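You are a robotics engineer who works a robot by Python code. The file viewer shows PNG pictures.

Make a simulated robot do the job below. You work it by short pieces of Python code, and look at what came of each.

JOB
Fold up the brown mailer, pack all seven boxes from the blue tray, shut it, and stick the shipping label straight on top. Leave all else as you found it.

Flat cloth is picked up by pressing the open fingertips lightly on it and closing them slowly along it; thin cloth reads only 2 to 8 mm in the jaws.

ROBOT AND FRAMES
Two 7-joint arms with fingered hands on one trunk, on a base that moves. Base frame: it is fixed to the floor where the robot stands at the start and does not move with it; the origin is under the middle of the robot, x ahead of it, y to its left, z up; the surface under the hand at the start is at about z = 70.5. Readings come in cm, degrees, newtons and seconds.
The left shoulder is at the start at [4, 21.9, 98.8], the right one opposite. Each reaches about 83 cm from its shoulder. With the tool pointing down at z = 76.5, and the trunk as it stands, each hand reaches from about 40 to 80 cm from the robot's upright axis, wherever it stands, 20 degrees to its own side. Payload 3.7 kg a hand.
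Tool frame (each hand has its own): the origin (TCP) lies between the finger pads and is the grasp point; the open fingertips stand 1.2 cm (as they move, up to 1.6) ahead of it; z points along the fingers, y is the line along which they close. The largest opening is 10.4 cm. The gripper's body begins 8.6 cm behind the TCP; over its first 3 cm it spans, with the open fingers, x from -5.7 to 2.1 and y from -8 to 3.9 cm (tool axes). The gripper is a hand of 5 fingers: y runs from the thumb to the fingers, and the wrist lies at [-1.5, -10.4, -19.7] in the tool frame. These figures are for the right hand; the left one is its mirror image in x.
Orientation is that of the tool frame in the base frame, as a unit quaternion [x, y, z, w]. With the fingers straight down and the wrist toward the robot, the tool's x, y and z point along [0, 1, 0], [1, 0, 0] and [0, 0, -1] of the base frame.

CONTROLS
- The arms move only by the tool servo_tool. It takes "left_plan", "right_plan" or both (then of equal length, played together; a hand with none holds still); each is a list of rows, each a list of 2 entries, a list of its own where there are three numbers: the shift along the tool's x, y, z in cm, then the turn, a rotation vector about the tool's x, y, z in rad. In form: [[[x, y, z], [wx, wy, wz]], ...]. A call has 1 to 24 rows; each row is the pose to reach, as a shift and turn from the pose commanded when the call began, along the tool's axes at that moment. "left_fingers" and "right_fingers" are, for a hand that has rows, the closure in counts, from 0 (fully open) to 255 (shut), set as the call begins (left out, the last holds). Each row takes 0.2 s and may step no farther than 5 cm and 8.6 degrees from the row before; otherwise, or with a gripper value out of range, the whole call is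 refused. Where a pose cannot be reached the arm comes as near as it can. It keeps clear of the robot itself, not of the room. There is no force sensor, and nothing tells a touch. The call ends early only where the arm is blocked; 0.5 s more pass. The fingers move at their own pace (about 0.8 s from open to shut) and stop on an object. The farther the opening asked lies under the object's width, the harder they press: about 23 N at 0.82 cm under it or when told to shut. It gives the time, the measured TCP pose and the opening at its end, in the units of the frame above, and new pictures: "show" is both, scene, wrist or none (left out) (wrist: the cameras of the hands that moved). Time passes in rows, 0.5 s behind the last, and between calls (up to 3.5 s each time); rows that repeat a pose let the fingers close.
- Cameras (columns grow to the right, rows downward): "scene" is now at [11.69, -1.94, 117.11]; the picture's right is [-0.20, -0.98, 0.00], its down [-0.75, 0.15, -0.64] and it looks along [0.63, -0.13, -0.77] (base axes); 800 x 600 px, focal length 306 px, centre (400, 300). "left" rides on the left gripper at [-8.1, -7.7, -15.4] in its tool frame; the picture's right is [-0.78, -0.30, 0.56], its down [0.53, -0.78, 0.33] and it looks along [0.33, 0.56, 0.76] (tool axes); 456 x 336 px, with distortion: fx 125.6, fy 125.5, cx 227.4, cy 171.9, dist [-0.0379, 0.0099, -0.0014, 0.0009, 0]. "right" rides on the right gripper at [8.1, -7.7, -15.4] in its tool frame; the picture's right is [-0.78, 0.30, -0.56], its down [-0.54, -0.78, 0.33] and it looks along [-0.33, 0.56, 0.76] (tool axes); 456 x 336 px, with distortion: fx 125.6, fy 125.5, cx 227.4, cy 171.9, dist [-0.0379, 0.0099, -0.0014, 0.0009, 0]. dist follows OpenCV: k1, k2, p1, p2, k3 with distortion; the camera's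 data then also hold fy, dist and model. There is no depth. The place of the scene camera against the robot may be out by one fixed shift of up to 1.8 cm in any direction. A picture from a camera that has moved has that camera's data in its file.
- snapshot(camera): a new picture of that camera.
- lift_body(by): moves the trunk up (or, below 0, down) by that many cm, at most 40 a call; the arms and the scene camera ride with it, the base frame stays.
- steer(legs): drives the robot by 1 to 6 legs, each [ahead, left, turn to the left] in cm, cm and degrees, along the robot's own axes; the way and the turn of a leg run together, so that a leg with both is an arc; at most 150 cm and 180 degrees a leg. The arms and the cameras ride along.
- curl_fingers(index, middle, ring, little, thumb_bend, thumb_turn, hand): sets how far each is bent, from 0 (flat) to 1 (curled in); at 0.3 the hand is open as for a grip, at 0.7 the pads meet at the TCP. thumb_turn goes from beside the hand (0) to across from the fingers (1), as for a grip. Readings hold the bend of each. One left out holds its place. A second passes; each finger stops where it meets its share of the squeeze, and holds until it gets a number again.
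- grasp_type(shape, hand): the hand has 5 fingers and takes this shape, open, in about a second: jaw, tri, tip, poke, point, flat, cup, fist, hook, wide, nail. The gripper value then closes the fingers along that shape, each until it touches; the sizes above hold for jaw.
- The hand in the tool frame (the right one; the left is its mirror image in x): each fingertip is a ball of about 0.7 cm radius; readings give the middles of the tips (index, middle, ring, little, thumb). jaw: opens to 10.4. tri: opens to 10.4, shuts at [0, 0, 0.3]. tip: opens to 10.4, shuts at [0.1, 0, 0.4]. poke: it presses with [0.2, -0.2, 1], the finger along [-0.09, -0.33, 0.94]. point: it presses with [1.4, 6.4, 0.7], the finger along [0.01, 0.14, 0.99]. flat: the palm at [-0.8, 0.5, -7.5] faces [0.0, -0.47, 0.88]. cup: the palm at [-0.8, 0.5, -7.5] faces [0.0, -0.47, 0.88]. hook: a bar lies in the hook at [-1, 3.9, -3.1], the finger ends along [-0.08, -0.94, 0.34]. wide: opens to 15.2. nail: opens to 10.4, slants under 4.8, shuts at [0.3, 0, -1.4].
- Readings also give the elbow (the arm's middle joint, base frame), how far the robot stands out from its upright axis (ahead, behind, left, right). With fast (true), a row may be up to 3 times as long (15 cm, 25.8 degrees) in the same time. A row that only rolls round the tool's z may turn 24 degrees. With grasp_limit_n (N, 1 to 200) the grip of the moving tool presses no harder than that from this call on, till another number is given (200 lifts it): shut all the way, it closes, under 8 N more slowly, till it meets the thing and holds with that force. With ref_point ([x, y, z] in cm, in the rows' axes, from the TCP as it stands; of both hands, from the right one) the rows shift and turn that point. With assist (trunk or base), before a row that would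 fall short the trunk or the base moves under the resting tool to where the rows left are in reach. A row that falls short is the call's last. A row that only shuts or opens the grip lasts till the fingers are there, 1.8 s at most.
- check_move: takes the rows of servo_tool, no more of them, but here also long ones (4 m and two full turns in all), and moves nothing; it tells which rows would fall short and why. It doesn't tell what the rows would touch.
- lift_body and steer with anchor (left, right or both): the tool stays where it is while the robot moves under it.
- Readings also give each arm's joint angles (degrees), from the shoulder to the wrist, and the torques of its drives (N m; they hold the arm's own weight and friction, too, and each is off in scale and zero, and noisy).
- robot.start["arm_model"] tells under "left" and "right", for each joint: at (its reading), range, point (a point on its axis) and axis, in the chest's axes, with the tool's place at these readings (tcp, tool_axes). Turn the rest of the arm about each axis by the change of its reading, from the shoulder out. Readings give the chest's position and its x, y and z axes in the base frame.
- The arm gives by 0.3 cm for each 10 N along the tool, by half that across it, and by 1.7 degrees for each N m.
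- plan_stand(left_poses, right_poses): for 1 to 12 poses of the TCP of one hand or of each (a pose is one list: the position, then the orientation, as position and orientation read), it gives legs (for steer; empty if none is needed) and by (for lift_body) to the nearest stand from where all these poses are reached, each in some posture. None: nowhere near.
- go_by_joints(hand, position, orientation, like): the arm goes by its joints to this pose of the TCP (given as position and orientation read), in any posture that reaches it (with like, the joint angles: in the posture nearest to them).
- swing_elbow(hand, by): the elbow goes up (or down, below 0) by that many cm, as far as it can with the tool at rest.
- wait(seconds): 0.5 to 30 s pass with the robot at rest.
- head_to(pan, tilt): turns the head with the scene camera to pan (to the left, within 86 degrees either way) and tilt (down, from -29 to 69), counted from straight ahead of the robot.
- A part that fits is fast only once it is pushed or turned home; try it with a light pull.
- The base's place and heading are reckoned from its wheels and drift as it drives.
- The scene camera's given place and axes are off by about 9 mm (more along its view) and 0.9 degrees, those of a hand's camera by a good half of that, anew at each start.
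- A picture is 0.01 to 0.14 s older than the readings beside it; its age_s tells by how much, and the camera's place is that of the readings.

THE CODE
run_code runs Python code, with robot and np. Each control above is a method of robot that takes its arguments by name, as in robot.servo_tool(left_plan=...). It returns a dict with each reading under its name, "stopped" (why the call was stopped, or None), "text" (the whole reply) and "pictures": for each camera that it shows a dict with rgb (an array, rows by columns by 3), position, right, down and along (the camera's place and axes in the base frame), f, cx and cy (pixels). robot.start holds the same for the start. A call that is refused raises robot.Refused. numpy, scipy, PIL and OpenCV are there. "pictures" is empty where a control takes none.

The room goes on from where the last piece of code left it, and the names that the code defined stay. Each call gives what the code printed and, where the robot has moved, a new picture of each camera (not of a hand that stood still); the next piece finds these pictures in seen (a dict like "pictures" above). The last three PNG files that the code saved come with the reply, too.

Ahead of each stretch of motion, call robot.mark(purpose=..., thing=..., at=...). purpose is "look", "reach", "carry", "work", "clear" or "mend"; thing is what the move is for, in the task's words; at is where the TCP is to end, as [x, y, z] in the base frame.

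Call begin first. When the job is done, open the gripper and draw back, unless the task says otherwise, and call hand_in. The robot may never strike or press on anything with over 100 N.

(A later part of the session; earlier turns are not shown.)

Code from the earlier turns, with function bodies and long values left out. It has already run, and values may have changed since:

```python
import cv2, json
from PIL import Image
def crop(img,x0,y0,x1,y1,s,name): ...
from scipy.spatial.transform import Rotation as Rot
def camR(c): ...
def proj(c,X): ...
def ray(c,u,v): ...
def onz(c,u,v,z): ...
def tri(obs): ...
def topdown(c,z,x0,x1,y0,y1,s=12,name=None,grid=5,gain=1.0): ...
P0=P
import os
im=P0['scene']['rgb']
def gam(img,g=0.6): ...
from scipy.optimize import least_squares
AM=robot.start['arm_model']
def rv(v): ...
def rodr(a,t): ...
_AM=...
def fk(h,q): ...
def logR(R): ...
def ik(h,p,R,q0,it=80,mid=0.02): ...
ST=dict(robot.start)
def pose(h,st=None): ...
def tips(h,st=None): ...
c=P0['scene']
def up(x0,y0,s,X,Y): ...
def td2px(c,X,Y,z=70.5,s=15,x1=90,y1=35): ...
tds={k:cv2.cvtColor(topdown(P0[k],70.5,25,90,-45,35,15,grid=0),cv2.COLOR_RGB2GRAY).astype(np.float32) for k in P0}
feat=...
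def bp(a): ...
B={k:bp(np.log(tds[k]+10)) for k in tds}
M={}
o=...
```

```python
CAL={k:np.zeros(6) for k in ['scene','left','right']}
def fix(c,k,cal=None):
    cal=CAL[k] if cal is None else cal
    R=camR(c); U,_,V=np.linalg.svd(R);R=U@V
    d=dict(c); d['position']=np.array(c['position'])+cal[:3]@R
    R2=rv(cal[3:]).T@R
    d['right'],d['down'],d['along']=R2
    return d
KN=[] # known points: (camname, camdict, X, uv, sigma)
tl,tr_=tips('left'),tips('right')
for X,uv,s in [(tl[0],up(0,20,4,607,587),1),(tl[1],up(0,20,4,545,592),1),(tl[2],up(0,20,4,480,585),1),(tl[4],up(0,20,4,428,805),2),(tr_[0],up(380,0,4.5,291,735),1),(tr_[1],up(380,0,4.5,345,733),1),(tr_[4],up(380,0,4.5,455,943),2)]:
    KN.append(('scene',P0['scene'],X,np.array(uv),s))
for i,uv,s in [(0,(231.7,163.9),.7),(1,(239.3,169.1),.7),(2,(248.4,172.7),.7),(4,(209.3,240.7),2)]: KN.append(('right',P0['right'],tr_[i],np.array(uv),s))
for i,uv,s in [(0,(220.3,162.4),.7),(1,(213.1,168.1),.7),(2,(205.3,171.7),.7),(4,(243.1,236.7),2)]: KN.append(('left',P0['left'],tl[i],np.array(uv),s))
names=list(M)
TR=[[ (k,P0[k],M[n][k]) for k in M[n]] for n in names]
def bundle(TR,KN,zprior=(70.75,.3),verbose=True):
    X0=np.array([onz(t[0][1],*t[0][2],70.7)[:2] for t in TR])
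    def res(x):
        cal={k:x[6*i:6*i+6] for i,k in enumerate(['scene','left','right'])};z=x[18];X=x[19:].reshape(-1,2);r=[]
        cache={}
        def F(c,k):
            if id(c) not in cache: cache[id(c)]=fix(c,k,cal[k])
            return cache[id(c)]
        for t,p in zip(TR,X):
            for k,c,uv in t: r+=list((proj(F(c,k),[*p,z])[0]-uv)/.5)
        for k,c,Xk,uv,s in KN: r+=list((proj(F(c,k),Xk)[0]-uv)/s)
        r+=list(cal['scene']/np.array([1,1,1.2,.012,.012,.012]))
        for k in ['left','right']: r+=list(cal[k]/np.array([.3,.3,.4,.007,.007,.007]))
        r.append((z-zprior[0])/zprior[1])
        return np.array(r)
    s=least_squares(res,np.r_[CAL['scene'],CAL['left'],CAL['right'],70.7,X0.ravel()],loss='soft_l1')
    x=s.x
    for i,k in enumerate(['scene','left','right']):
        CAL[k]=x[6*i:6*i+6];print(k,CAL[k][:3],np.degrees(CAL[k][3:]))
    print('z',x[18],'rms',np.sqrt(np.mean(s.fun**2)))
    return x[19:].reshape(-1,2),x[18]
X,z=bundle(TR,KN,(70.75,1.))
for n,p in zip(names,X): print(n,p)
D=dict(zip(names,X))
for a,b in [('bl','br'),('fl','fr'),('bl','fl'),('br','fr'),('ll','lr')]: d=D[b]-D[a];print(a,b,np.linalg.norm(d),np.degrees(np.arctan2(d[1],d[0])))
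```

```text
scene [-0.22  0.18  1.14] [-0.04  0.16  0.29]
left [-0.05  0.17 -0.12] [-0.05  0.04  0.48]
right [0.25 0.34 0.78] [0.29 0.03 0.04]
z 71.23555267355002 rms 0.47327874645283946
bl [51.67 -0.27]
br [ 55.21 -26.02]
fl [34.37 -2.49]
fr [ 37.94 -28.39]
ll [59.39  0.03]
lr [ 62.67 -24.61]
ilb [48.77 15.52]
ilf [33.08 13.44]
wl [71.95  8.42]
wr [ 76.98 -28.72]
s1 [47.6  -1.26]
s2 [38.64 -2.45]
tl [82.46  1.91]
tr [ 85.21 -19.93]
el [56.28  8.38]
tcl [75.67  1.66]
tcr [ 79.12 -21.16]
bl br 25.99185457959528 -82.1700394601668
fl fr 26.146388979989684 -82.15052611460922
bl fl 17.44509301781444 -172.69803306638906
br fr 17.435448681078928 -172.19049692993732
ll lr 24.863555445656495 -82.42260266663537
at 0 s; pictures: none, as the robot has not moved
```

```python
def Rz(d): return rv([0,0,np.radians(d)])
def Rx(d): return rv([np.radians(d),0,0])
def Ry(d): return rv([0,np.radians(d),0])
RD=np.array([[0,1,0],[1,0,0],[0,0,-1]],float).T
def ori(yaw=0,pitch=0,roll=0):
    # yaw: fingers' side (tool y) turned left from +u; pitch>0: tool z tips toward tool y (wrist sinks); roll>0: tool z tips to the left of y
    return Rz(yaw)@Ry(-pitch)@Rx(roll)@RD
tests=[ # left hand: (name, point in box frame, tool point, ori)
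('hold',[-2,6,1],[0,0,0],ori(-10)),
('hold30',[-2,6,1],[0,0,0],ori(-30)),
('front0',[8-15,3,-1],[0,10.5,-3],ori(-45)),
('front1',[8-7,3,6],[0,10.5,-3],ori(-45)),
('notch',[17,11,1],[0,10.5,-3],ori(-80)),
('wing',[26,12,1],[0,10.5,-3],ori(-60)),
('up',[6,11,15],[0,10.5,-3],ori(-80)),
('side0',[-7,20,-1],[0,10.5,-3],ori(-45)),
('side0b',[-7,24,-1],[0,10.5,-3],ori(-90)),
('side1',[0,14,13],[0,10.5,-3],ori(-90)),
('side2',[0,12,3],[0,0,0],ori(-90)),
('side3',[0,12,12],[0,0,0],ori(-90)),
]
for D_,zs in [(44,105),(44,112),(44,120),(47,112),(41,112),(41,120)]:
    print('D',D_,'zs',zs)
    q=np.array(ST['left_joint angles'])
    for n,pb,tp,R in tests:
        p=np.array(pb)+[D_,0,70.7-zs]-R@np.array(tp)
        q,e,mg=ik('left',p,R,[40,30,-30,100,40,-70,40])
        print('  %-7s e%.1f minmargin %3.0f(j%d)'%(n,e,mg.min(),mg.argmin()+1),q.round(0),(fk('left',q)[2][3]+[0,0,zs]).round(0))
```

```text
D 44 zs 105
  hold    e0.0 minmargin  23(j4) [ 54.  34. -78. 121.  24. -84.  72.] [26. 38. 89.]
  hold30  e0.0 minmargin  24(j4) [ 47.  38. -68. 120.  32. -72.  45.] [23. 40. 88.]
  front0  e0.0 minmargin   9(j4) [ 10.  48. -49. 135.  26. -64.  20.] [ 9. 44. 83.]
  front1  e0.0 minmargin  15(j4) [ 41.  50. -60. 129.  46. -66.  25.] [19. 45. 89.]
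  notch   e0.0 minmargin  38(j6) [ 59.  25. -46.  42.  86. -77. -78.] [30. 34. 91.]
  wing    e0.0 minmargin  27(j4) [ 63.  18. -42.  29.  78. -67. -67.] [32. 31. 93.]
  up      e0.0 minmargin  39(j6) [ 63.  52. -56.  92. 101. -76. -47.] [23. 46. 97.]
  side0   e0.0 minmargin  16(j4) [ -1.  86. -42. 128.  53. -24.   7.] [  5.  53. 102.]
  side0b  e0.0 minmargin  39(j6) [ 17.  64. -29.  91. 102. -76. -84.] [10. 50. 91.]
  side1   e0.0 minmargin  36(j6) [ 58.  59. -55.  96. 106. -79. -60.] [20. 48. 97.]
  side2   e0.0 minmargin  45(j6) [ 53.  43. -59.  98.  91. -70. -47.] [24. 42. 91.]
  side3   e0.0 minmargin  41(j6) [ 66.  45. -62. 101.  99. -74. -40.] [26. 43. 96.]
D 44 zs 112
  hold    e0.0 minmargin  31(j4) [ 24.  25. -55. 113.   7. -80.  50.] [17. 34. 86.]
  hold30  e0.0 minmargin  32(j4) [ 26.  30. -54. 112.  22. -68.  30.] [17. 37. 87.]
  front0  e0.0 minmargin  20(j4) [  4.  45. -50. 124.  21. -53.  16.] [ 7. 43. 89.]
  front1  e0.0 minmargin  22(j4) [ 22.  43. -49. 122.  37. -63.  13.] [14. 43. 90.]
  notch   e0.0 minmargin  19(j4) [ 59.  17. -43.  21.  84. -73. -93.] [31. 30. 98.]
  wing    e1.4 minmargin   0(j4) [ 66.   8. -33.   2.  76. -59. -86.] [ 33.  25. 101.]
  up      e0.0 minmargin  42(j6) [ 52.  50. -52.  90.  95. -73. -52.] [ 22.  45. 100.]
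  side0   e0.0 minmargin  26(j4) [ -3.  75. -44. 118.  50. -23.  -0.] [  5.  52. 102.]
  side0b  e0.0 minmargin  42(j6) [ 16.  56. -31.  81.  97. -73. -92.] [11. 48. 95.]
  side1   e0.0 minmargin  39(j6) [ 47.  55. -51.  92. 101. -76. -65.] [ 19.  47. 100.]
  side2   e0.0 minmargin  47(j6) [ 43.  39. -56.  91.  85. -68. -55.] [22. 40. 94.]
  side3   e0.0 minmargin  44(j6) [ 55.  44. -60.  99.  92. -71. -46.] [24. 43. 99.]
D 44 zs 120
  hold    e0.0 minmargin  43(j4) [ 17.  22. -54. 101.  -0. -67.  48.] [14. 32. 92.]
  hold30  e0.0 minmargin  44(j4) [ 19.  27. -53. 100.  16. -56.  26.] [15. 35. 93.]
  front0  e0.0 minmargin  36(j4) [  1.  39. -52. 108.  18. -41.  11.] [ 5. 41. 95.]
  front1  e0.0 minmargin  34(j4) [ 15.  39. -50. 110.  32. -52.   7.] [12. 41. 96.]
  notch   e3.5 minmargin  14(j4) [  53.   13.  -38.   16.   81.  -66. -100.] [ 30.  28. 103.]
  wing    e5.4 minmargin  17(j4) [ 52.  13. -41.  19.  82. -51. -81.] [ 30.  28. 102.]
  up      e0.0 minmargin  45(j6) [ 42.  44. -47.  83.  89. -70. -60.] [ 21.  43. 103.]
  side0   e0.0 minmargin  41(j4) [ -5.  62. -44. 103.  56. -20. -17.] [  4.  49. 104.]
  side0b  e0.0 minmargin  45(j6) [  17.   47.  -34.   65.   95.  -70. -103.] [12. 44. 99.]
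  side1   e0.0 minmargin  42(j6) [ 37.  49. -46.  85.  94. -73. -73.] [ 18.  45. 104.]
  side2   e0.0 minmargin  51(j6) [ 35.  32. -52.  80.  80. -64. -65.] [21. 38. 98.]
  side3   e0.0 minmargin  47(j6) [ 44.  39. -57.  92.  86. -68. -53.] [ 23.  41. 103.]
D 47 zs 112
  hold    e0.0 minmargin  37(j4) [ 28.  24. -55. 107.  10. -78.  49.] [19. 33. 87.]
  hold30  e0.0 minmargin  38(j4) [ 30.  29. -54. 106.  25. -66.  28.] [19. 36. 88.]
  front0  e0.0 minmargin  24(j4) [  8.  43. -50. 120.  25. -53.  13.] [ 9. 42. 88.]
  front1  e0.0 minmargin  28(j4) [ 27.  41. -50. 116.  41. -62.  11.] [16. 42. 90.]
  notch   e2.4 minmargin   1(j4) [  66.    9.  -38.    3.   80.  -71. -102.] [ 33.  26. 101.]
  wing    e4.5 minmargin  14(j4) [ 61.  12. -40.  16.  79. -59. -77.] [32. 27. 98.]
  up      e0.0 minmargin  40(j6) [ 56.  45. -53.  81.  95. -75. -56.] [ 24.  43. 100.]
  side0   e0.0 minmargin  30(j4) [ -3.  69. -37. 114.  59. -29. -12.] [ 5. 51. 99.]
  side0b  e0.0 minmargin  39(j6) [ 23.  53. -34.  74.  96. -76. -93.] [13. 46. 94.]
  side1   e0.0 minmargin  38(j6) [ 52.  51. -53.  84. 101. -77. -68.] [ 21.  46. 100.]
  side2   e0.0 minmargin  46(j6) [ 46.  35. -56.  83.  86. -69. -59.] [24. 39. 94.]
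  side3   e0.0 minmargin  42(j6) [ 58.  40. -60.  91.  93. -73. -50.] [26. 41. 99.]
D 41 zs 112
  hold    e0.0 minmargin  26(j4) [ 21.  26. -56. 118.   4. -83.  51.] [15. 34. 85.]
  hold30  e0.0 minmargin  27(j4) [ 22.  32. -54. 117.  18. -70.  32.] [15. 37. 87.]
  front0  e0.0 minmargin  16(j4) [ -1.  46. -50. 128.  15. -53.  19.] [ 5. 44. 89.]
  front1  e0.0 minmargin  17(j4) [ 18.  45. -49. 127.  33. -64.  16.] [12. 43. 90.]
  notch   e0.0 minmargin  42(j4) [ 50.  25. -44.  44.  85. -72. -81.] [27. 34. 94.]
  wing    e0.0 minmargin  31(j4) [ 54.  20. -42.  33.  79. -61. -69.] [29. 31. 96.]
  up      e0.0 minmargin  44(j6) [ 48.  54. -50.  97.  95. -71. -49.] [ 20.  47. 100.]
  side0   e0.0 minmargin  23(j4) [ -5.  79. -49. 121.  35. -18.  15.] [  5.  53. 105.]
  side0b  e0.0 minmargin  45(j6) [  8.  60. -28.  88.  99. -70. -91.] [ 8. 49. 96.]
  side1   e0.0 minmargin  41(j6) [ 42.  59. -48. 100. 100. -74. -63.] [ 16.  48. 100.]
  side2   e0.0 minmargin  46(j4) [ 40.  42. -56.  98.  83. -66. -51.] [21. 42. 94.]
  side3   e0.0 minmargin  38(j4) [ 53.  47. -60. 106.  91. -69. -42.] [23. 44. 99.]
D 41 zs 120
  hold    e0.0 minmargin  38(j4) [ 13.  23. -54. 106.  -3. -68.  50.] [12. 33. 91.]
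  hold30  e0.0 minmargin  39(j4) [ 15.  28. -54. 105.  12. -57.  29.] [13. 36. 93.]
  front0  e0.0 minmargin  32(j4) [ -4.  41. -52. 112.  12. -41.  14.] [ 3. 41. 95.]
  front1  e0.0 minmargin  29(j4) [ 11.  41. -50. 115.  28. -52.  10.] [10. 42. 96.]
  notch   e0.6 minmargin  10(j4) [  53.   12.  -28.   12.   73.  -67. -104.] [ 30.  28. 103.]
  wing    e2.5 minmargin   0(j4) [ 58.   8. -34.   2.  81. -53. -93.] [ 32.  25. 105.]
  up      e0.0 minmargin  47(j6) [ 37.  48. -46.  91.  88. -68. -57.] [ 18.  45. 103.]
  side0   e0.0 minmargin  38(j4) [ -9.  65. -46. 106.  45. -16.  -7.] [  3.  50. 105.]
  side0b  e0.0 minmargin  48(j6) [  11.   51.  -32.   72.   96.  -67. -102.] [  9.  46. 100.]
  side1   e0.0 minmargin  44(j6) [ 32.  53. -44.  92.  94. -71. -71.] [ 16.  46. 104.]
  side2   e0.0 minmargin  52(j6) [ 32.  36. -53.  87.  79. -63. -61.] [19. 39. 98.]
  side3   e0.0 minmargin  44(j4) [ 41.  43. -56. 100.  84. -66. -50.] [ 21.  42. 102.]
at 0 s; pictures: none, as the robot has not moved
```

```python
LOG=[]
def upd(r,show=True):
    global ST
    ST={**ST,**{k:v for k,v in r.items() if k not in('pictures',)}}
    LOG.append({k:v for k,v in r.items() if k!='pictures'})
    if r.get('stopped'): print('STOPPED:',r['stopped'])
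    return r
robot.mark(purpose='reach',thing='brown mailer',at=[44,-15,107])
r=upd(robot.lift_body(by=11))
r=upd(robot.steer(legs=[[-6.0,-21.0,8.1]]))
r=upd(robot.head_to(pan=0,tilt=55))
print(r['text'])
```

```text
time: 5.2
left_position: [41.47, 6.77, 108.92]
left_orientation: [0.657, 0.754, -0.001, 0.0]
left_gripper_width: 10.35
left_shape: jaw
left_bend: [0.3, 0.3, 0.3, 0.3, 0.3, 0.97]
left_fingertips: [[-0.64, 5.84, 0.32], [1.19, 5.89, 0.45], [2.82, 5.95, 0.02], [4.32, 5.71, -1.87], [0.03, -5.9, 0.23]]
left_joint angles: [80.9, 38.6, -37.3, 106.6, 59.4, -115.3, 44.4]
left_joint torques: [15.0, 0.26, 5.68, 1.97, -0.48, 0.61, -0.01]
left_elbow: [19.08, 22.72, 107.27]
right_position: [43.39, -32.15, 107.22]
right_orientation: [0.657, 0.754, -0.001, 0.0]
right_gripper_width: 10.37
right_shape: jaw
right_bend: [0.3, 0.3, 0.3, 0.3, 0.3, 0.97]
right_fingertips: [[0.57, 5.78, 0.39], [-1.01, 5.87, 0.35], [-2.77, 5.87, -0.05], [-4.33, 5.72, -1.91], [0.0, -5.91, 0.21]]
right_joint angles: [91.6, 43.2, -55.8, 115.3, 70.0, -107.4, 61.4]
right_joint torques: [12.24, 0.35, 5.45, -0.7, -0.55, 0.31, -0.19]
right_elbow: [29.28, -59.58, 111.37]
trunk travel left (down, up): [-33.4, 13.7]
robot x, y, heading: [-4.54, -21.63, 8.1]
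stands out: [57.1, 38.2, 48.7, 49.9]
chest position: [-4.44, -21.4, 109.59]
chest axes: [[0.9906, 0.1367, -0.002], [-0.1367, 0.9906, 0.0], [0.002, 0.0003, 1.0]]
head pan, tilt: [0.1, 55.0]
at 5 s; pictures: scene, right, left
```

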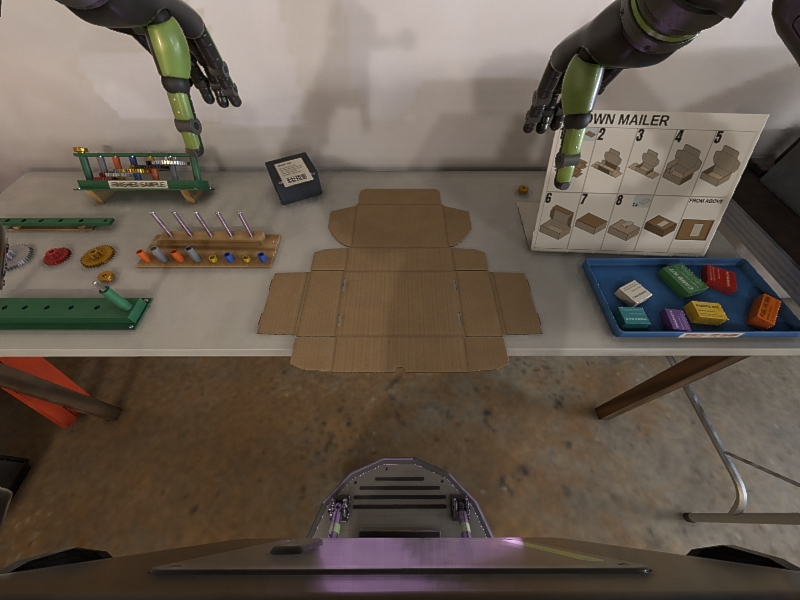

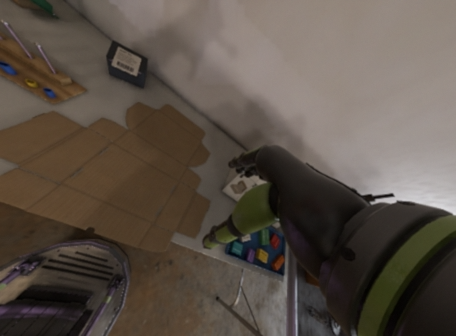

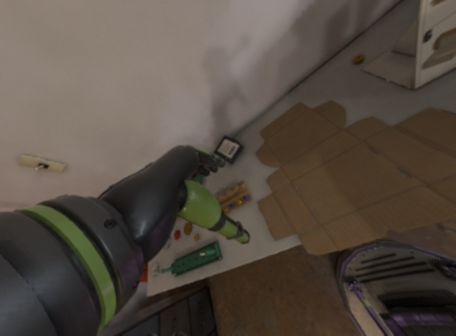

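```python
P1=dict(seen);ST1=dict(ST)
im=P1['scene']['rgb']
crop(im,520,100,780,262,5,'a.png')
crop(gam(im),150,40,260,170,5,'b0.png');crop(gam(im),500,70,610,200,5,'b1.png')
Image.fromarray(np.hstack([np.array(Image.open('b0.png')),np.array(Image.open('b1.png'))])).save('b.png')
print(proj(fix(P1['scene'],'scene'),tips('left')),proj(fix(P1['scene'],'scene'),tips('right')))
# match the blank's features
Bq={};cams={}
def tdg(c,z): return bp(np.log(cv2.cvtColor(topdown(c,z,22,92,-50,30,15,grid=0),cv2.COLOR_RGB2GRAY).astype(np.float32)+10))
ref=tdg(fix(P0['scene'],'scene'),z)
M1={n:{} for n in names}
for k in P1:
    c=fix(P1[k],k);I0=tdg(c,z)
    for n in names:
        Xp,Yp=int(round((30-D[n][1])*15)),int(round((92-D[n][0])*15));r=28;m=30
        T=ref[Yp-r:Yp+r+1,Xp-r:Xp+r+1];I=I0[Yp-r-m:Yp+r+m+1,Xp-r-m:Xp+r+m+1]
        res=cv2.matchTemplate(I,T,cv2.TM_CCOEFF_NORMED);_,v,_,loc=cv2.minMaxLoc(res)
        dx,dy=loc[0]-m,loc[1]-m
        print(n,round(v,2),dx,dy,end=' | ')
        if v>.75: M1[n][k]=proj(c,[D[n][0]-dy/15,D[n][1]-dx/15,z])[0]
    print()
```

```text
[[236.31  99.96]
 [222.65 100.96]
 [208.42  97.08]
 [187.47  80.73]
 [196.22 148.35]] [[531.08 126.93]
 [543.46 126.2 ]
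 [558.66 122.84]
 [578.5  107.24]
 [565.1  180.64]]
bl 0.96 3 2 | br 0.92 3 3 | fl 0.83 2 1 | fr 0.92 2 2 | ll 0.91 5 1 | lr 0.84 5 2 | ilb 0.98 4 1 | ilf 0.91 1 -1 | wl 0.98 5 1 | wr 0.98 7 3 | s1 0.63 2 -2 | s2 0.72 -4 -30 | tl 0.98 5 2 | tr 0.98 5 2 | el 0.97 4 1 | tcl 0.96 6 1 | tcr 0.98 5 1 | 
bl 0.73 7 3 | br 0.72 7 1 | fl 0.77 5 3 | fr 0.81 7 4 | ll 0.55 8 -2 | lr 0.84 6 0 | ilb 0.95 8 -1 | ilf 0.4 14 -24 | wl 0.93 8 -1 | wr 0.92 9 0 | s1 0.71 7 14 | s2 0.81 7 13 | tl 0.9 8 0 | tr 0.89 7 0 | el 0.97 8 -2 | tcl 0.88 10 -3 | tcr 0.91 8 -2 | 
bl 0.7 7 3 | br 0.82 9 2 | fl 0.78 7 4 | fr 0.63 7 1 | ll 0.56 9 -2 | lr 0.82 7 -1 | ilb 0.93 8 0 | ilf 0.89 4 -4 | wl 0.9 8 -3 | wr 0.94 9 -1 | s1 0.69 8 30 | s2 0.77 -1 -30 | tl 0.88 7 -2 | tr 0.92 9 -2 | el 0.95 8 -1 | tcl 0.88 10 -2 | tcr 0.91 8 -1 |
at 5 s; pictures: b0.png, b1.png, b.png
```

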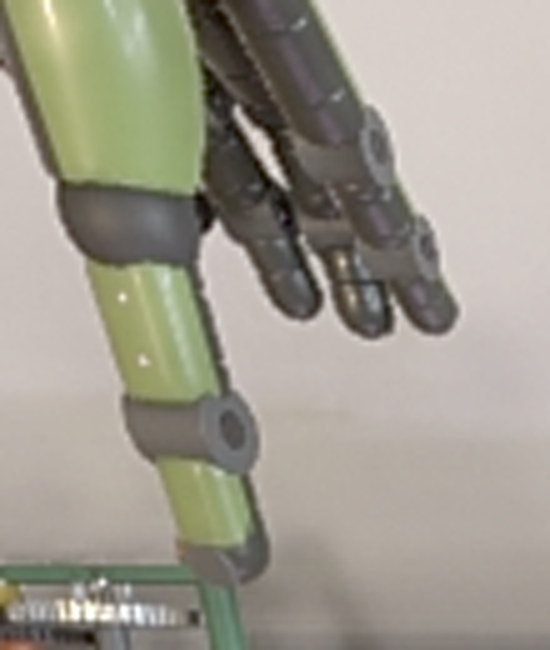

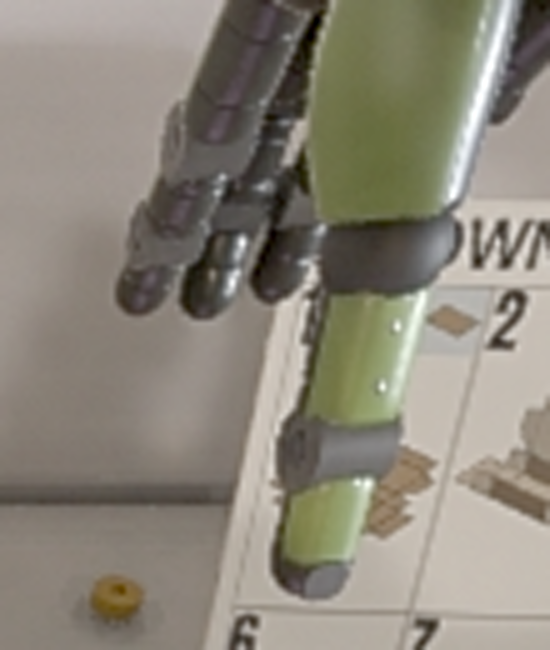

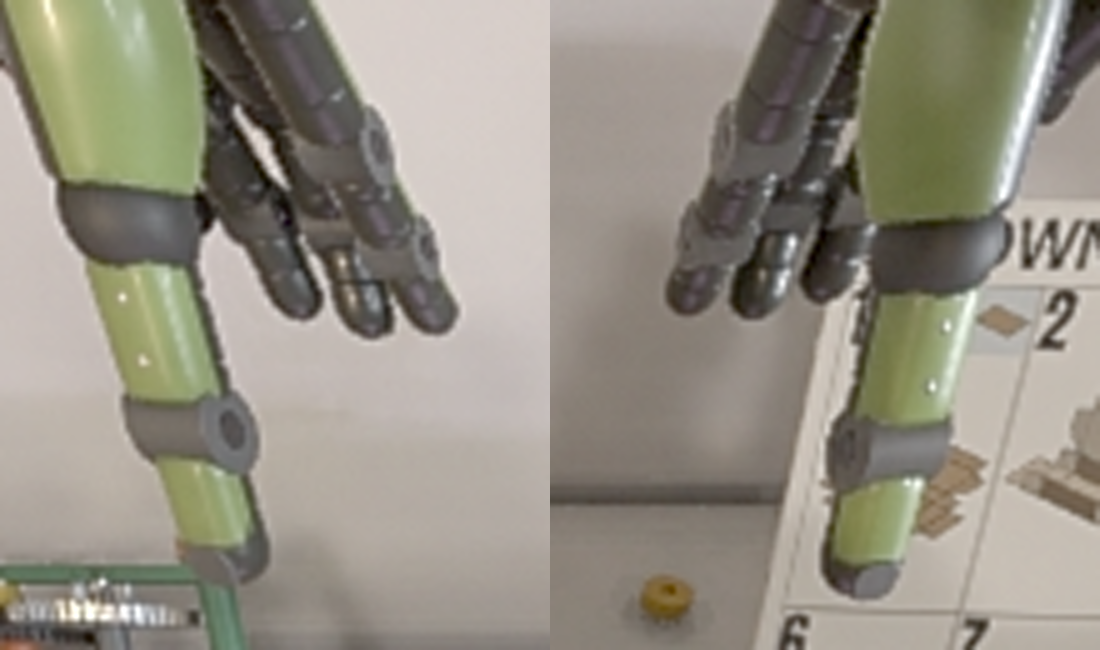

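```python
tl,tr_=tips('left'),tips('right')
for X,uv,s in [(tl[0],up(150,40,5,432,305),1),(tl[1],up(150,40,5,367,310),1),(tl[2],up(150,40,5,296,293),1),(tl[4],up(150,40,5,226,545),2),(tr_[0],up(500,70,5,143,288),1),(tr_[1],up(500,70,5,210,292),1),(tr_[4],up(500,70,5,315,558),2)]:
    KN.append(('scene',P1['scene'],X,np.array(uv),s))
del M1['s2']; M1['s2']={}
def bundle2(zprior=(70.75,.5)):
    X0=np.array([D[n] for n in names])
    def res(x):
        cal={k:x[6*i:6*i+6] for i,k in enumerate(['scene','left','right'])};z=x[18];od=x[19:22];X=x[22:].reshape(-1,2);r=[]
        cache={}
        def F(c,k):
            if id(c) not in cache: cache[id(c)]=fix(c,k,cal[k])
            return cache[id(c)]
        for n,p in zip(names,X):
            for k,uv in M[n].items(): r+=list((proj(F(P0[k],k),Rz(od[2])@[*p,z]+[od[0],od[1],0])[0]-uv)/.5)
            for k,uv in M1[n].items(): r+=list((proj(F(P1[k],k),[*p,z])[0]-uv)/.5)
        for k,c,Xk,uv,s in KN: r+=list((proj(F(c,k),Xk)[0]-uv)/s)
        r+=list(cal['scene']/np.array([1,1,1.2,.012,.012,.012]))
        for k in ['left','right']: r+=list(cal[k]/np.array([.3,.3,.4,.007,.007,.007]))
        r.append((z-zprior[0])/zprior[1]); r+=list(od/[.6,.6,.6])
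        return np.array(r)
    s=least_squares(res,np.r_[CAL['scene'],CAL['left'],CAL['right'],70.7,0,0,0,X0.ravel()],loss='soft_l1');x=s.x
    for i,k in enumerate(['scene','left','right']):
        CAL[k]=x[6*i:6*i+6];print(k,CAL[k][:3],np.degrees(CAL[k][3:]))
    print('z',x[18],'+-',np.sqrt(np.linalg.inv(s.jac.T@s.jac)[18,18]),'odo',x[19:22],'rms',np.sqrt(np.mean(s.fun**2)))
    return dict(zip(names,x[22:].reshape(-1,2))),x[18]
D2,z=bundle2()
C0=np.mean([D2[k] for k in ['bl','br','fl','fr']],0)
d=(D2['bl']-D2['br'])+(D2['fl']-D2['fr']); YAW=np.degrees(np.arctan2(d[1],d[0]))-90
print(C0,YAW)
TO=np.array([*C0,70.7]);TRm=Rz(YAW)
def toT(p): return (np.array(p)-TO)@TRm
def toW(p): return np.array(p,float)@TRm.T+TO
def camT(c,k):
    d=fix(c,k);d['position']=toT(d['position'])
    for a in ['right','down','along']: d[a]=d[a]@TRm
    return d
for n in names: print(n,toT([*D2[n],z]))
c=camT(P1['scene'],'scene')
crop(im,520,100,780,262,5,'a.png')
_=topdown(c,z-70.7,-20,45,-34,34,17,'b.png',gain=1.4)
```

```text
scene [-0.31  0.29  0.93] [0.01 0.36 0.38]
left [-0.07  0.21 -0.13] [0.08 0.01 0.55]
right [0.3  0.39 0.78] [0.26 0.04 0.13]
z 71.07114560314584 +- 0.23598580816972642 odo [-0.04  0.06  0.26] rms 0.5444344799944337
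[ 44.73 -14.68] 7.519767071149971
bl [ 8.79 13.04  0.37]
br [  8.77 -13.15   0.37]
fl [-8.79 13.21  0.37]
fr [ -8.77 -13.1    0.37]
ll [16.54 12.24  0.37]
lr [ 16.45 -12.76   0.37]
ilb [ 8.09 29.11  0.37]
ilf [-7.77 29.26  0.37]
wl [30.22 18.85  0.37]
wr [ 30.16 -18.89   0.37]
s1 [ 4.62 12.59  0.37]
s2 [-4.46 12.65  0.37]
tl [39.77 10.94  0.37]
tr [ 39.56 -11.21   0.37]
el [14.6  20.97  0.37]
tcl [33.01 11.57  0.37]
tcr [ 33.34 -11.6    0.37]
at 5 s; pictures: a.png, b.png
```

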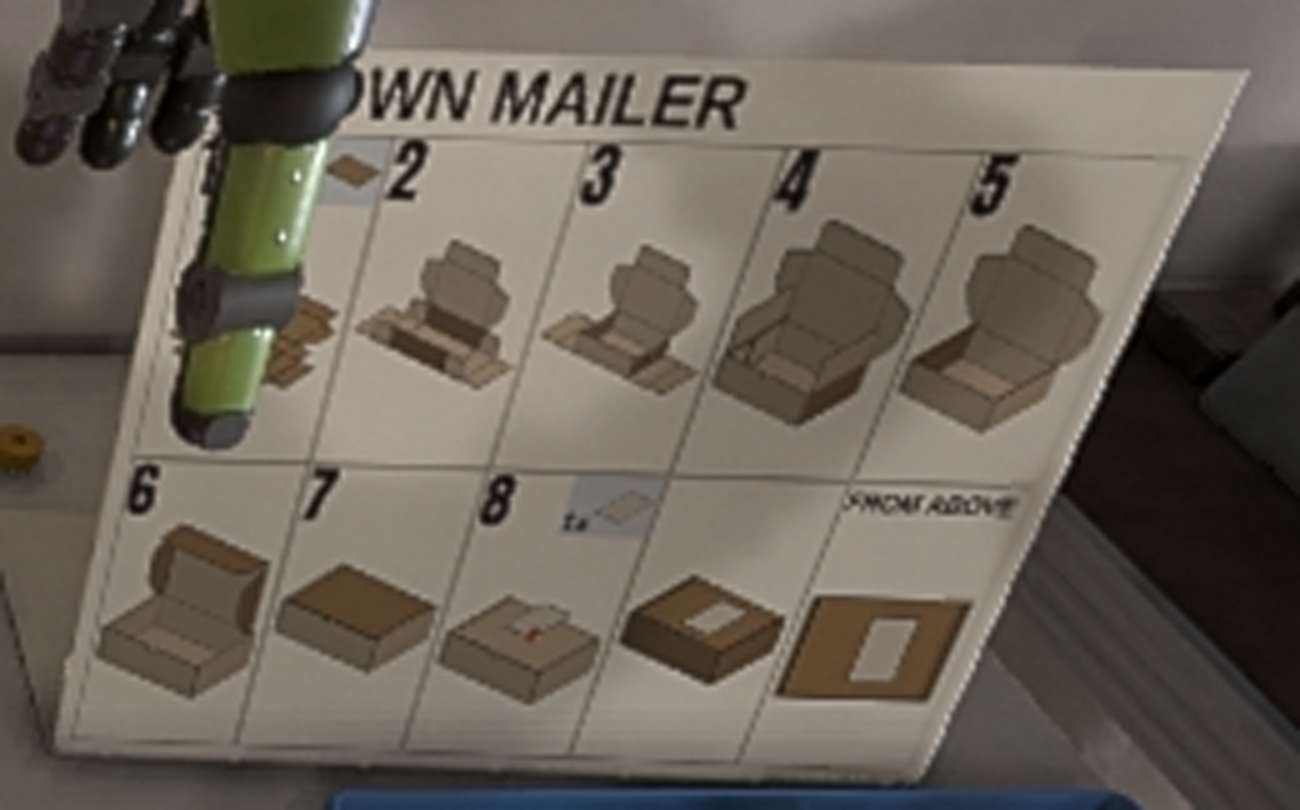

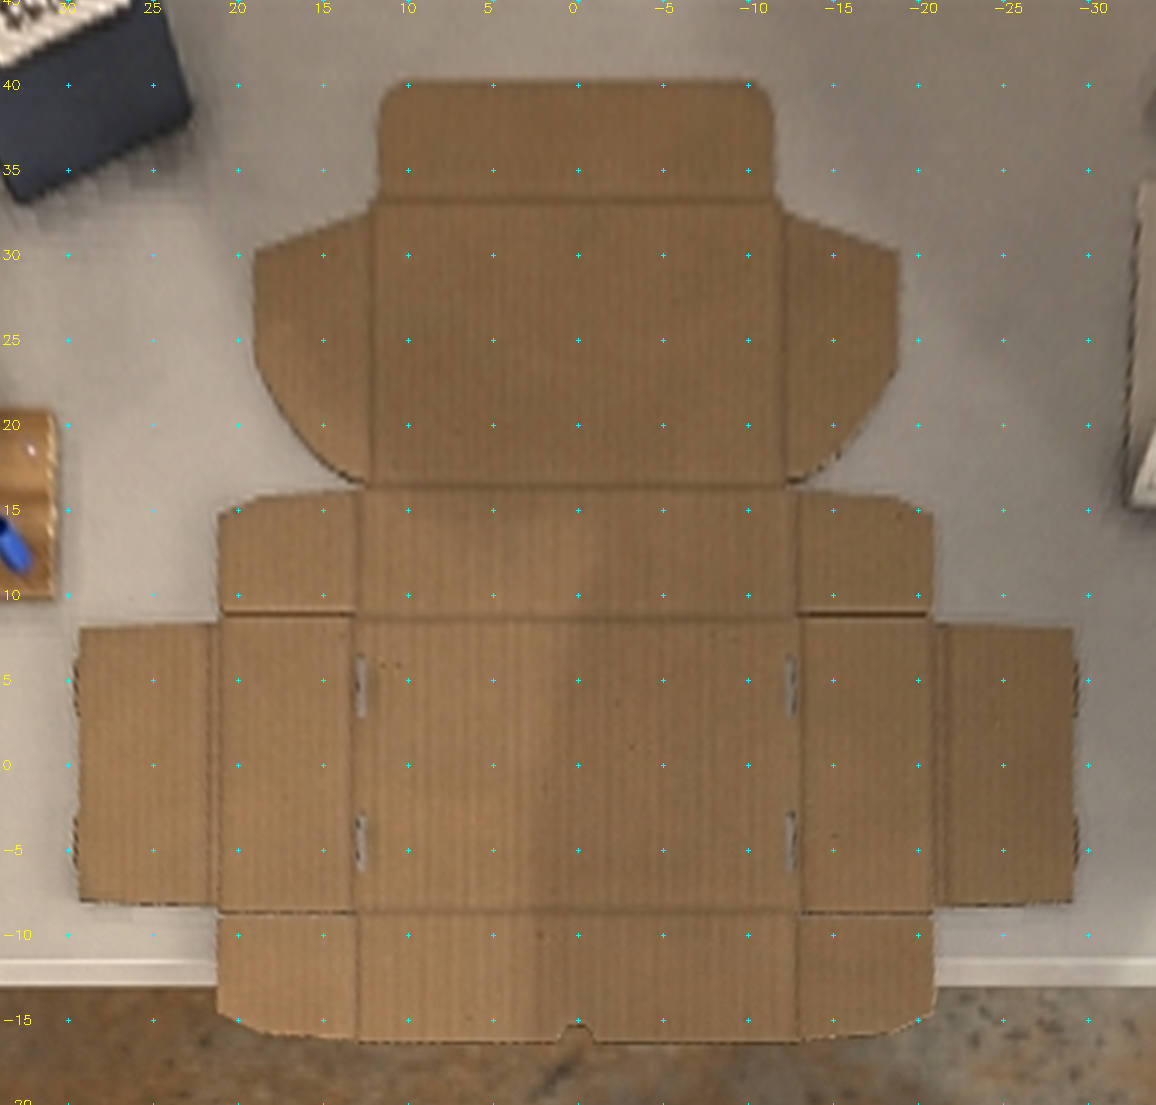

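```python
from scipy.spatial.transform import Slerp
def poseT(h,st=None):
    p,R=pose(h,st);return toT(p),TRm.T@R
def tipsT(h,st=None): return toT(tips(h,st))
CMD={h:poseT(h) for h in ['left','right']}
def sync(*hs):
    for h in hs or ['left','right']: CMD[h]=poseT(h)
def ang(Ra,Rb): return np.degrees(np.linalg.norm(logR(Ra.T@Rb)))
def lerp(a,b,t): return (a[0]+(b[0]-a[0])*t, a[1]@rv(logR(a[1].T@b[1])*t))
def PZ(p,R,tp=(0,0,0)): return (np.array(p,float)-R@np.array(tp,float),R)
def line(a,b,n=None,step=3.5,astep=7.):
    n=n or max(1,int(np.ceil(max(np.linalg.norm(a[0]-b[0])/step,ang(a[1],b[1])/astep))))
    return [lerp(a,b,(i+1)/n) for i in range(n)]
def flow(way,n=None,step=4.0,astep=7.,rnd=.35):
    # smooth path through/near waypoints (rounded corners), evenly stepped, easing out at the end
    dense=[way[0]]
    for i in range(1,len(way)-1):
        a=lerp(way[i],way[i-1],rnd);b=lerp(way[i],way[i+1],rnd)
        dense+=line(dense[-1],a,10)
        dense+=[lerp(lerp(a,way[i],t),lerp(way[i],b,t),t) for t in np.linspace(0,1,11)[1:]]
    dense+=line(dense[-1],way[-1],10)
    s=np.r_[0,np.cumsum([max(np.linalg.norm(a[0]-b[0])/step,ang(a[1],b[1])/astep,1e-6) for a,b in zip(dense,dense[1:])])]
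    n=n or int(np.ceil(s[-1]+1))
    w=np.ones(n)
    if n>3: w[0]=.7;w[-1]=.45;w[-2]=.85
    ts=np.cumsum(w)/w.sum()*s[-1];out=[]
    for t in ts:
        i=min(np.searchsorted(s,t-1e-9)-1,len(dense)-2);i=max(i,0)
        out.append(lerp(dense[i],dense[i+1],(t-s[i])/(s[i+1]-s[i])))
    return out
def rows(h,path,base=None):
    p0,R0=base or CMD[h]
    return [[(R0.T@(p-p0)).round(3).tolist(),logR(R0.T@R).round(5).tolist()] for p,R in path]
def check(left=None,right=None):
    kw={}
    if left: kw['left_plan']=rows('left',left[-24:] if len(left)<=24 else left[::-2][::-1])
    if right: kw['right_plan']=rows('right',right[-24:] if len(right)<=24 else right[::-2][::-1])
    r=robot.check_move(**kw);print(r['text'][:700]);return r
def report(h):
    p,R=poseT(h);c=CMD[h]
    print(h,'T',p,'err',p-c[0],'rot err',np.degrees(logR(R@c[1].T)),'w',ST[h+'_gripper_width'],'q',np.round(ST[h+'_joint angles']),'tau',ST[h+'_joint torques'])
def go(left=None,right=None,lf=None,rf=None,quiet=False,**kw):
    n=max(len(left or []),len(right or []))
    pl={h:list(p)+[p[-1]]*(n-len(p)) for h,p in(('left',left),('right',right)) if p}
    nch=int(np.ceil(n/24));sz=int(np.ceil(n/nch))
    for i in range(0,n,sz):
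        a=dict(kw)
        for h in pl: a[h+'_plan']=rows(h,pl[h][i:i+sz])
        if i==0:
            if lf is not None:a['left_fingers']=int(lf)
            if rf is not None:a['right_fingers']=int(rf)
        r=upd(robot.servo_tool(**a))
        for h in pl: CMD[h]=pl[h][i:i+sz][-1]
        if r.get('stopped'):
            print(r['text'][:600]);sync(*pl);break
    if not quiet:
        for h in pl: report(h)
    return r
def mark(purpose,thing,p): robot.mark(purpose=purpose,thing=thing,at=[round(float(x),1) for x in toW(p)])
def shape(h,s):
    r=upd(robot.grasp_type(shape=s,hand=h));print(h,s,ST[h+'_bend'],ST[h+'_fingertips']);return r
def curl(h,**k):
    r=upd(robot.curl_fingers(hand=h,**k));print(h,ST[h+'_bend'],ST[h+'_fingertips']);return r
def snap(k='scene'):
    r=robot.snapshot(camera=k);return camT(r['pictures'][k],k)
print(CMD)
mark('reach','front wall of the mailer',[-24,11,-4])
shape('left','flat')
```

```text
{'left': (array([-0.42, 21.69, 38.22]), array([[-0.01,  1.  , -0.  ],
       [ 1.  ,  0.01, -0.  ],
       [-0.  , -0.  , -1.  ]])), 'right': (array([ -3.61, -17.15,  36.52]), array([[-0.01,  1.  , -0.  ],
       [ 1.  ,  0.01, -0.  ],
       [-0.  , -0.  , -1.  ]]))}
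left flat [0.01, 0.04, 0.06, 0.05, 0.33, 0.08] [[-1.06, 9.41, -2.01], [1.02, 10.07, -1.4], [3.14, 9.25, -1.86], [5.26, 7.24, -3.22], [-4.64, 5.24, -4.58]]
at 6 s; pictures: scene, left
```

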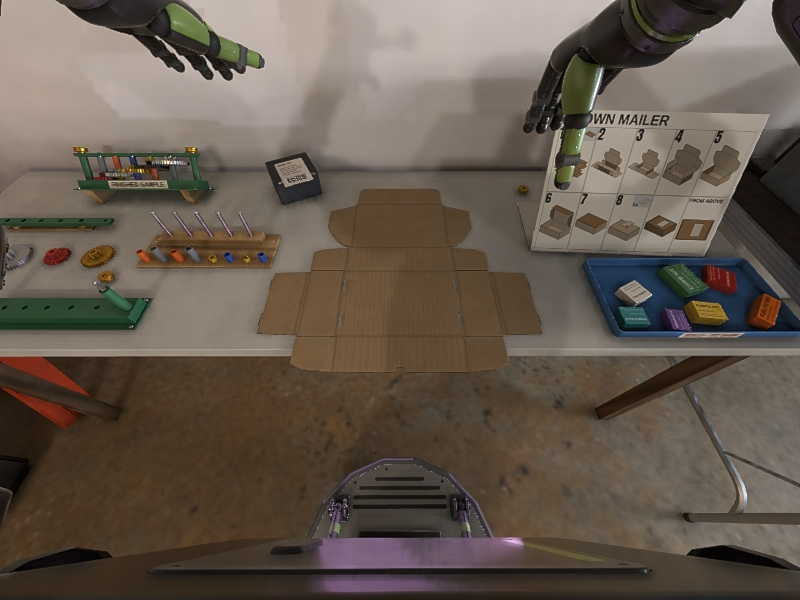

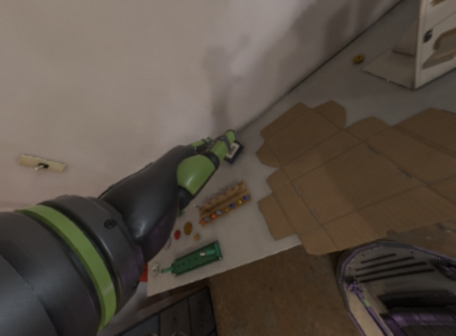

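```python
def ontool(c,st,h,uv,x):
    p,R=pose(h,st);o=R.T@(np.array(c['position'])-p);d=R.T@ray(c,*uv);return o+d*(x-o[0])/d[0]
c1=fix(P1['scene'],'scene');c0=fix(P0['scene'],'scene')
print('tip',ontool(c1,ST1,'left',up(150,40,5,432,305),-.64))
print('DIP',ontool(c1,ST1,'left',up(150,40,5,427,248),-1.4),'PIP',ontool(c1,ST1,'left',up(150,40,5,378,148),-1.5),'thIP',ontool(c1,ST1,'left',up(150,40,5,232,432),-1.0))
S0=robot.start
print('tip',ontool(c0,S0,'left',up(0,20,4,607,587),-.64),'DIP',ontool(c0,S0,'left',up(0,20,4,594,545),-1.4),'PIP',ontool(c0,S0,'left',up(0,20,4,538,472),-1.5),'MCP',ontool(c0,S0,'left',up(0,20,4,385,330),-1.4),'thIP',ontool(c0,S0,'left',up(0,20,4,418,715),-1.0),'thMP',ontool(c0,S0,'left',up(0,20,4,305,560),0),'thB',ontool(c0,S0,'left',up(0,20,4,220,340),0))
crop(gam(seen['scene']['rgb']),90,0,290,110,6,'a.png')
```

```text
tip [-0.64  5.73  0.3 ]
DIP [-1.4   5.04 -1.24] PIP [-1.5   4.32 -3.55] thIP [-1.   -5.66 -1.97]
tip [-0.64  5.79  0.35] DIP [-1.4   5.01 -1.23] PIP [-1.5   4.32 -3.58] MCP [-1.4   1.93 -7.81] thIP [-1.   -5.69 -1.99] thMP [ 0.   -3.87 -4.99] thB [ 0.  -1.4 -8.7]
at 6 s; pictures: a.png
```

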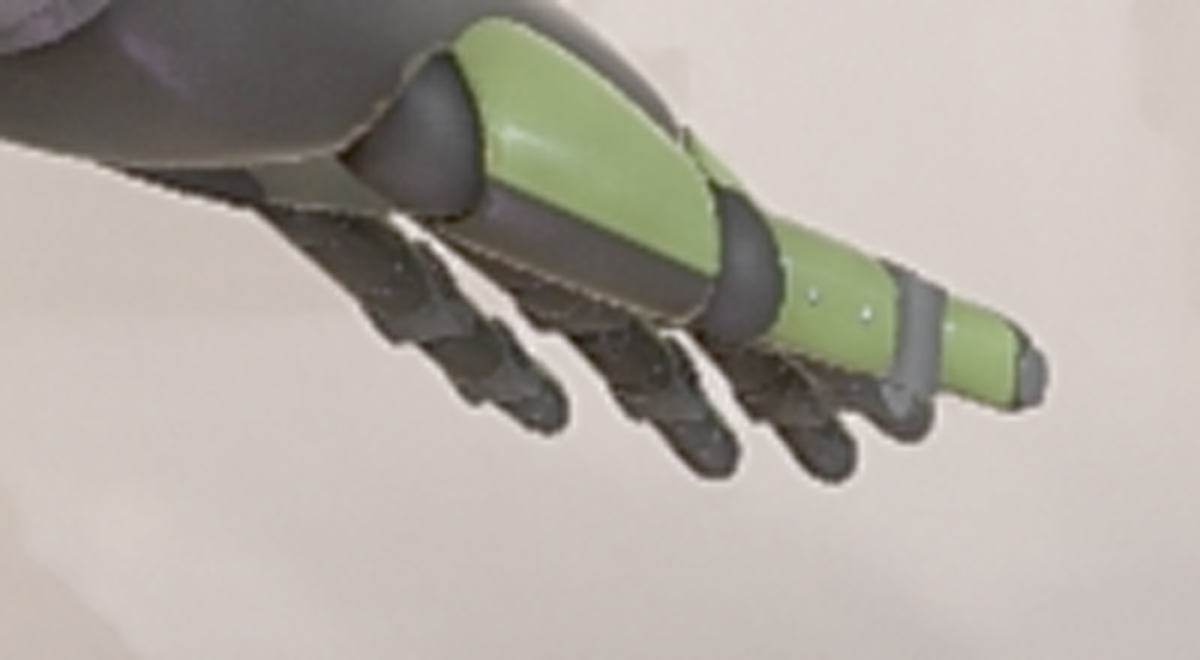

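```python
A_,B_,H_=8.6,13.2,7.8
def mir(p): return [(u,-v) for u,v in p]
PAN={'base':(None,None,None,[(-8.6,-13.2),(-8.6,13.2),(8.6,13.2),(8.6,-13.2)]),
'F':('base',(-8.6,0),(0,1,0),[(-8.6,-12.9),(-8.6,12.9),(-16.35,12.9),(-16.35,-12.9)]),
'B':('base',(8.6,0),(0,-1,0),[(8.6,-12.9),(8.6,12.9),(16.4,12.9),(16.4,-12.9)]),
'lid':('B',(16.4,0),(0,-1,0),[(16.4,-12.1),(16.4,12.1),(33.2,12.1),(33.2,-12.1)]),
'tuck':('lid',(33.2,0),(0,-1,0),[(33.2,-11.7),(33.2,11.7),(39,11.5),(40.3,10.3),(40.3,-10.3),(39,-11.5)])}
for s,n in((1,'L'),(-1,'R')):
    f=(lambda p:p) if s>0 else mir
    PAN['w'+n]=('lid',(0,12.1*s),(s,0,0),f([(16.6,12.1),(16.9,13.5),(18.3,15.6),(20.8,17.6),(23.6,18.9),(30.2,18.9),(32.6,12.1)]))
    PAN['eF'+n]=('F',(0,12.9*s),(s,0,0),f([(-8.85,12.9),(-8.85,21.05),(-14.7,21.05),(-15.8,18.7),(-16.25,12.9)]))
    PAN['eB'+n]=('B',(0,12.9*s),(s,0,0),f([(8.95,12.9),(8.95,21.05),(14.8,21.05),(15.8,18.7),(16.25,12.9)]))
    PAN['o'+n]=('base',(0,13.2*s),(s,0,0),f([(-8.65,13.2),(8.75,13.2),(8.75,21.05),(-8.65,21.05)]))
    PAN['s'+n]=('o'+n,(0,21.05*s),(s,0,0),f([(-8.3,21.05),(8.3,21.05),(8.3,21.7),(-8.3,21.7)]))
    PAN['i'+n]=('s'+n,(0,21.7*s),(s,0,0),f([(-8.25,21.7),(8.25,21.7),(8.0,29.25),(-8.0,29.25)]))
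BX=dict(u=0.,v=0.,yaw=0.,z=0.15,tilt=0.)
def frames(bx):
    R=Rz(bx['yaw']);t=np.array([bx['u'],bx['v'],bx['z']])
    if bx.get('tilt',0):
        Rt=Ry(-bx['tilt']);e=np.array([-11.4,0,bx['z']]);R=Rt@R;t=e+Rt@(t-e)
    Fm={'base':(R,t)}
    for n,(par,hp,ax,poly) in PAN.items():
        if par is None: continue
        Rp,tp=Fm[par];Ri=rodr(np.array(ax,float),np.radians(bx.get(n,0.)));hp=np.array([*hp,0])
        Fm[n]=(Rp@Ri,tp+Rp@(hp-Ri@hp))
    return Fm
def bpt(bx,n,u,v,w=0): R,t=frames(bx)[n];return R@np.array([u,v,w])+t
def polys(bx):
    Fm=frames(bx);return {n:np.array([[u,v,0] for u,v in PAN[n][3]])@Fm[n][0].T+Fm[n][1] for n in PAN}
def hand_spheres(h,ft=None):
    ft=np.array(ST[h+'_fingertips'] if ft is None else ft,float).copy();s=1 if h=='right' else -1
    ft[:,0]*=s;out=[]
    def cap(n,a,b,ra,rb,k=4):
        for t in np.linspace(0,1,k): out.append((n,np.array(a)*(1-t)+np.array(b)*t,ra*(1-t)+rb*t))
    mcp=np.array([[.9,1.9,-7.8],[-1.3,1.9,-7.8],[-3.2,1.6,-8.1],[-4.8,1.0,-8.8]])
    for i,(n,l1,l2) in enumerate([('idx',4.85,4.6),('mid',5.05,5.2),('rng',5.05,4.9),('lit',4.45,4.1)]):
        d=ft[i]-mcp[i];L=np.linalg.norm(d);e=d/L;l2=l2*min(1,.75+.25*L/(l1+l2))
        a=min((l1*l1-l2*l2+L*L)/(2*L),l1);hh=np.sqrt(max(l1*l1-a*a,0));nr=np.array([0,e[2],-e[1]]);nr/=np.linalg.norm(nr)
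        pip=mcp[i]+e*a+nr*hh
        cap(n+'P',mcp[i],pip,1.05,.9,5);cap(n,pip,ft[i],.88,.7,6)
    tb=np.array([.3,-1.4,-8.9]);m=tb*.55+ft[4]*.45+np.array([0,-.5,0])*(ft[4][1]<2)
    cap('thP',tb,m,1.8,1.35,4);cap('th',m,ft[4],1.15,.85,6)
    for x in(.7,-1.6,-4.): cap('palm',[x,1.4,-8.6],[x*.7-.5,-3.6,-11.8],1.7,2.4,4)
    cap('wrist',[-1.5,-5.6,-13.6],[-1.5,-10.4,-19.7],3.7,5.2,4)
    cap('cam',[8.4,-8.4,-16.4],[2,-8,-16.5],2.3,1.,3)
    return [n for n,_,_ in out],np.array([p for _,p,_ in out])*[s,1,1],np.array([r for _,_,r in out])
def pdist(poly,X):
    n=np.cross(poly[1]-poly[0],poly[2]-poly[1]);n/=np.linalg.norm(n);sd=(X-poly[0])@n;inside=np.ones(len(X),bool);dm=np.full(len(X),1e9)
    for a,b in zip(poly,np.roll(poly,-1,0)):
        e=b-a;inside&=(np.cross(e,X-a)@n>=0);t=np.clip((X-a)@e/(e@e),0,1);dm=np.minimum(dm,np.linalg.norm(X-a-t[:,None]*e,axis=1))
    return np.where(inside,np.abs(sd),dm)
def clear(h,ps,bx,ft=None,lim=1.,skip=()):
    ns,X,r=hand_spheres(h,ft);X=X@ps[1].T+ps[0];o=[]
    for n,pl in polys(bx).items():
        if n in skip: continue
        d=pdist(pl,X)-r-.1;i=d.argmin()
        if d[i]<lim:o.append('%s/%s %.1f'%(n,ns[i],d[i]))
    d=np.where(X[:,0]>-11.4,X[:,2],np.hypot(X[:,0]+11.4,np.maximum(X[:,2],0)))-r;i=d.argmin()
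    if d[i]<lim:o.append('table/%s %.1f'%(ns[i],d[i]))
    return o
def hh(pl,pr,ftl=None,ftr=None):
    n1,X1,r1=hand_spheres('left',ftl);n2,X2,r2=hand_spheres('right',ftr);X1=X1@pl[1].T+pl[0];X2=X2@pr[1].T+pr[0]
    d=np.linalg.norm(X1[:,None]-X2[None],axis=2)-r1[:,None]-r2[None];i,j=np.unravel_index(d.argmin(),d.shape);return round(d.min(),1),n1[i],n2[j]
def over(c,bx=None,box=None,s=3,name=None,hands=(),pts=(),g=.75,only=None):
    x0,y0,x1,y1=box or (0,0,c['rgb'].shape[1],c['rgb'].shape[0])
    o=cv2.resize(gam(c['rgb'][y0:y1,x0:x1],g),None,fx=s,fy=s,interpolation=cv2.INTER_CUBIC)
    f=lambda X:((proj(c,X)-[x0,y0]+.5)*s-.5)
    if bx:
        for n,pl in polys(bx).items():
            if only and n not in only: continue
            for a,b in zip(pl,np.roll(pl,-1,0)):
                k=max(2,int(np.linalg.norm(a-b)/.8))
                for q in f(np.linspace(a,b,k)):
                    if np.abs(q).max()<5000: cv2.circle(o,tuple(int(round(z)) for z in q),1,(0,255,255),-1)
    for h in hands:
        for q in f(tipsT(h)):
            if np.abs(q).max()<5000: cv2.drawMarker(o,tuple(int(round(z)) for z in q),(255,0,0),cv2.MARKER_CROSS,7,1)
    for p in pts:
        q=f(p)[0];cv2.drawMarker(o,tuple(int(round(z)) for z in q),(255,0,255),cv2.MARKER_CROSS,9,1)
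    if name: Image.fromarray(o).save(name)
    return o
MT=np.array([1.02,10.1,-1.4])
RL=ori(-38,-8)
pre=PZ([-19.5,6,-3.8],RL,MT)
Lp=flow([CMD['left'],PZ([-20,10,8],RL,MT),pre])
RH=ori(45)
Rp=flow([CMD['right'],(np.array([1.8,-5.5,12]),RH),(np.array([1.8,-5.5,3.5]),RH)],n=len(Lp))
print(len(Lp))
for a,b in zip(Lp,Rp): print(a[0],clear('left',a,BX,lim=2),hh(a,b))
r=check(Lp,Rp);print({k:v for k,v in r.items() if k!='text'})
```

```text
15
[-2.23 21.29 36.29] [] (np.float64(17.1), 'cam', 'cam')
[-4.81 20.72 33.52] [] (np.float64(16.6), 'cam', 'cam')
[-7.4  20.15 30.76] [] (np.float64(16.5), 'cam', 'cam')
[-9.98 19.58 28.  ] [] (np.float64(16.8), 'cam', 'cam')
[-12.56  19.02  25.24] [] (np.float64(17.6), 'cam', 'cam')
[-15.15  18.45  22.47] [] (np.float64(18.8), 'cam', 'cam')
[-17.73  17.88  19.71] [] (np.float64(19.6), 'th', 'cam')
[-20.3   17.3   16.93] [] (np.float64(19.8), 'th', 'cam')
[-22.77  16.69  14.08] [] (np.float64(20.5), 'th', 'cam')
[-25.1   16.02  11.12] [] (np.float64(21.6), 'th', 'cam')
[-27.14  15.26   7.98] [] (np.float64(22.9), 'idx', 'cam')
[-28.44  14.29   4.55] [] (np.float64(23.6), 'palm', 'cam')
[-28.36  13.07   0.92] [] (np.float64(23.3), 'palm', 'cam')
[-28.23  12.03  -2.15] ['F/lit 1.8'] (np.float64(23.0), 'mid', 'th')
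[-28.16  11.47  -3.78] [] (np.float64(22.8), 'mid', 'th')
left hand would fall short: row 7, 8, 9, 10, 11, 12, 13, 14, 15 (row 7: joint 4 at its end (1 is at the shoulder); short by 3.6 cm and 3.0 degrees; another posture of the arm reaches the last pose; with assist the robot looks for a place from which the rows are in reach)
left fingertips at the last pose, as now bent (base frame): [[22.9, -12.8, 67.8], [24.5, -11.3, 67.0], [24.9, -9.0, 67.5], [24.4, -6.2, 69.2], [17.9, -13.9, 70.8]]
right fingertips at the last pose, as now bent (base frame): [[50.3, -14.9, 74.0], [51.7, -15.9, 73.9], [53.0, -16.9, 74.3], [54.1, -18.0, 76.2], [43.6, -24.6, 74.1]]
{'stopped': None, 'left hand would fall short': 'row 7, 8, 9, 10, 11, 12, 13, 14, 15 (row 7: joint 4 at its end (1 is at the shoulder); short by 3.6 cm and 3.0 degrees; another posture of the arm reaches the last pose; with assist the robot looks for a place from which the rows are in reach)', 'left fingertips at the last pose, as now bent (base frame)': [[22.9, -12.8, 67.8], [24.5, -11.3, 67.0], [24.9, -9.0, 67.5], [24.4, -6.2, 69.2], [17.9, -13.9, 70.8]], 'right fingertips at the last pose, as now bent (base frame)': [[50.3, -14.9, 74.0], [51.7, -15.9, 73.9], [53.0, -16.9, 74.3], [54.1, -18.0, 76.2], [43.6, -24.6, 74.1]], 'pictures': {}}
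at 6 s; pictures: scene
```

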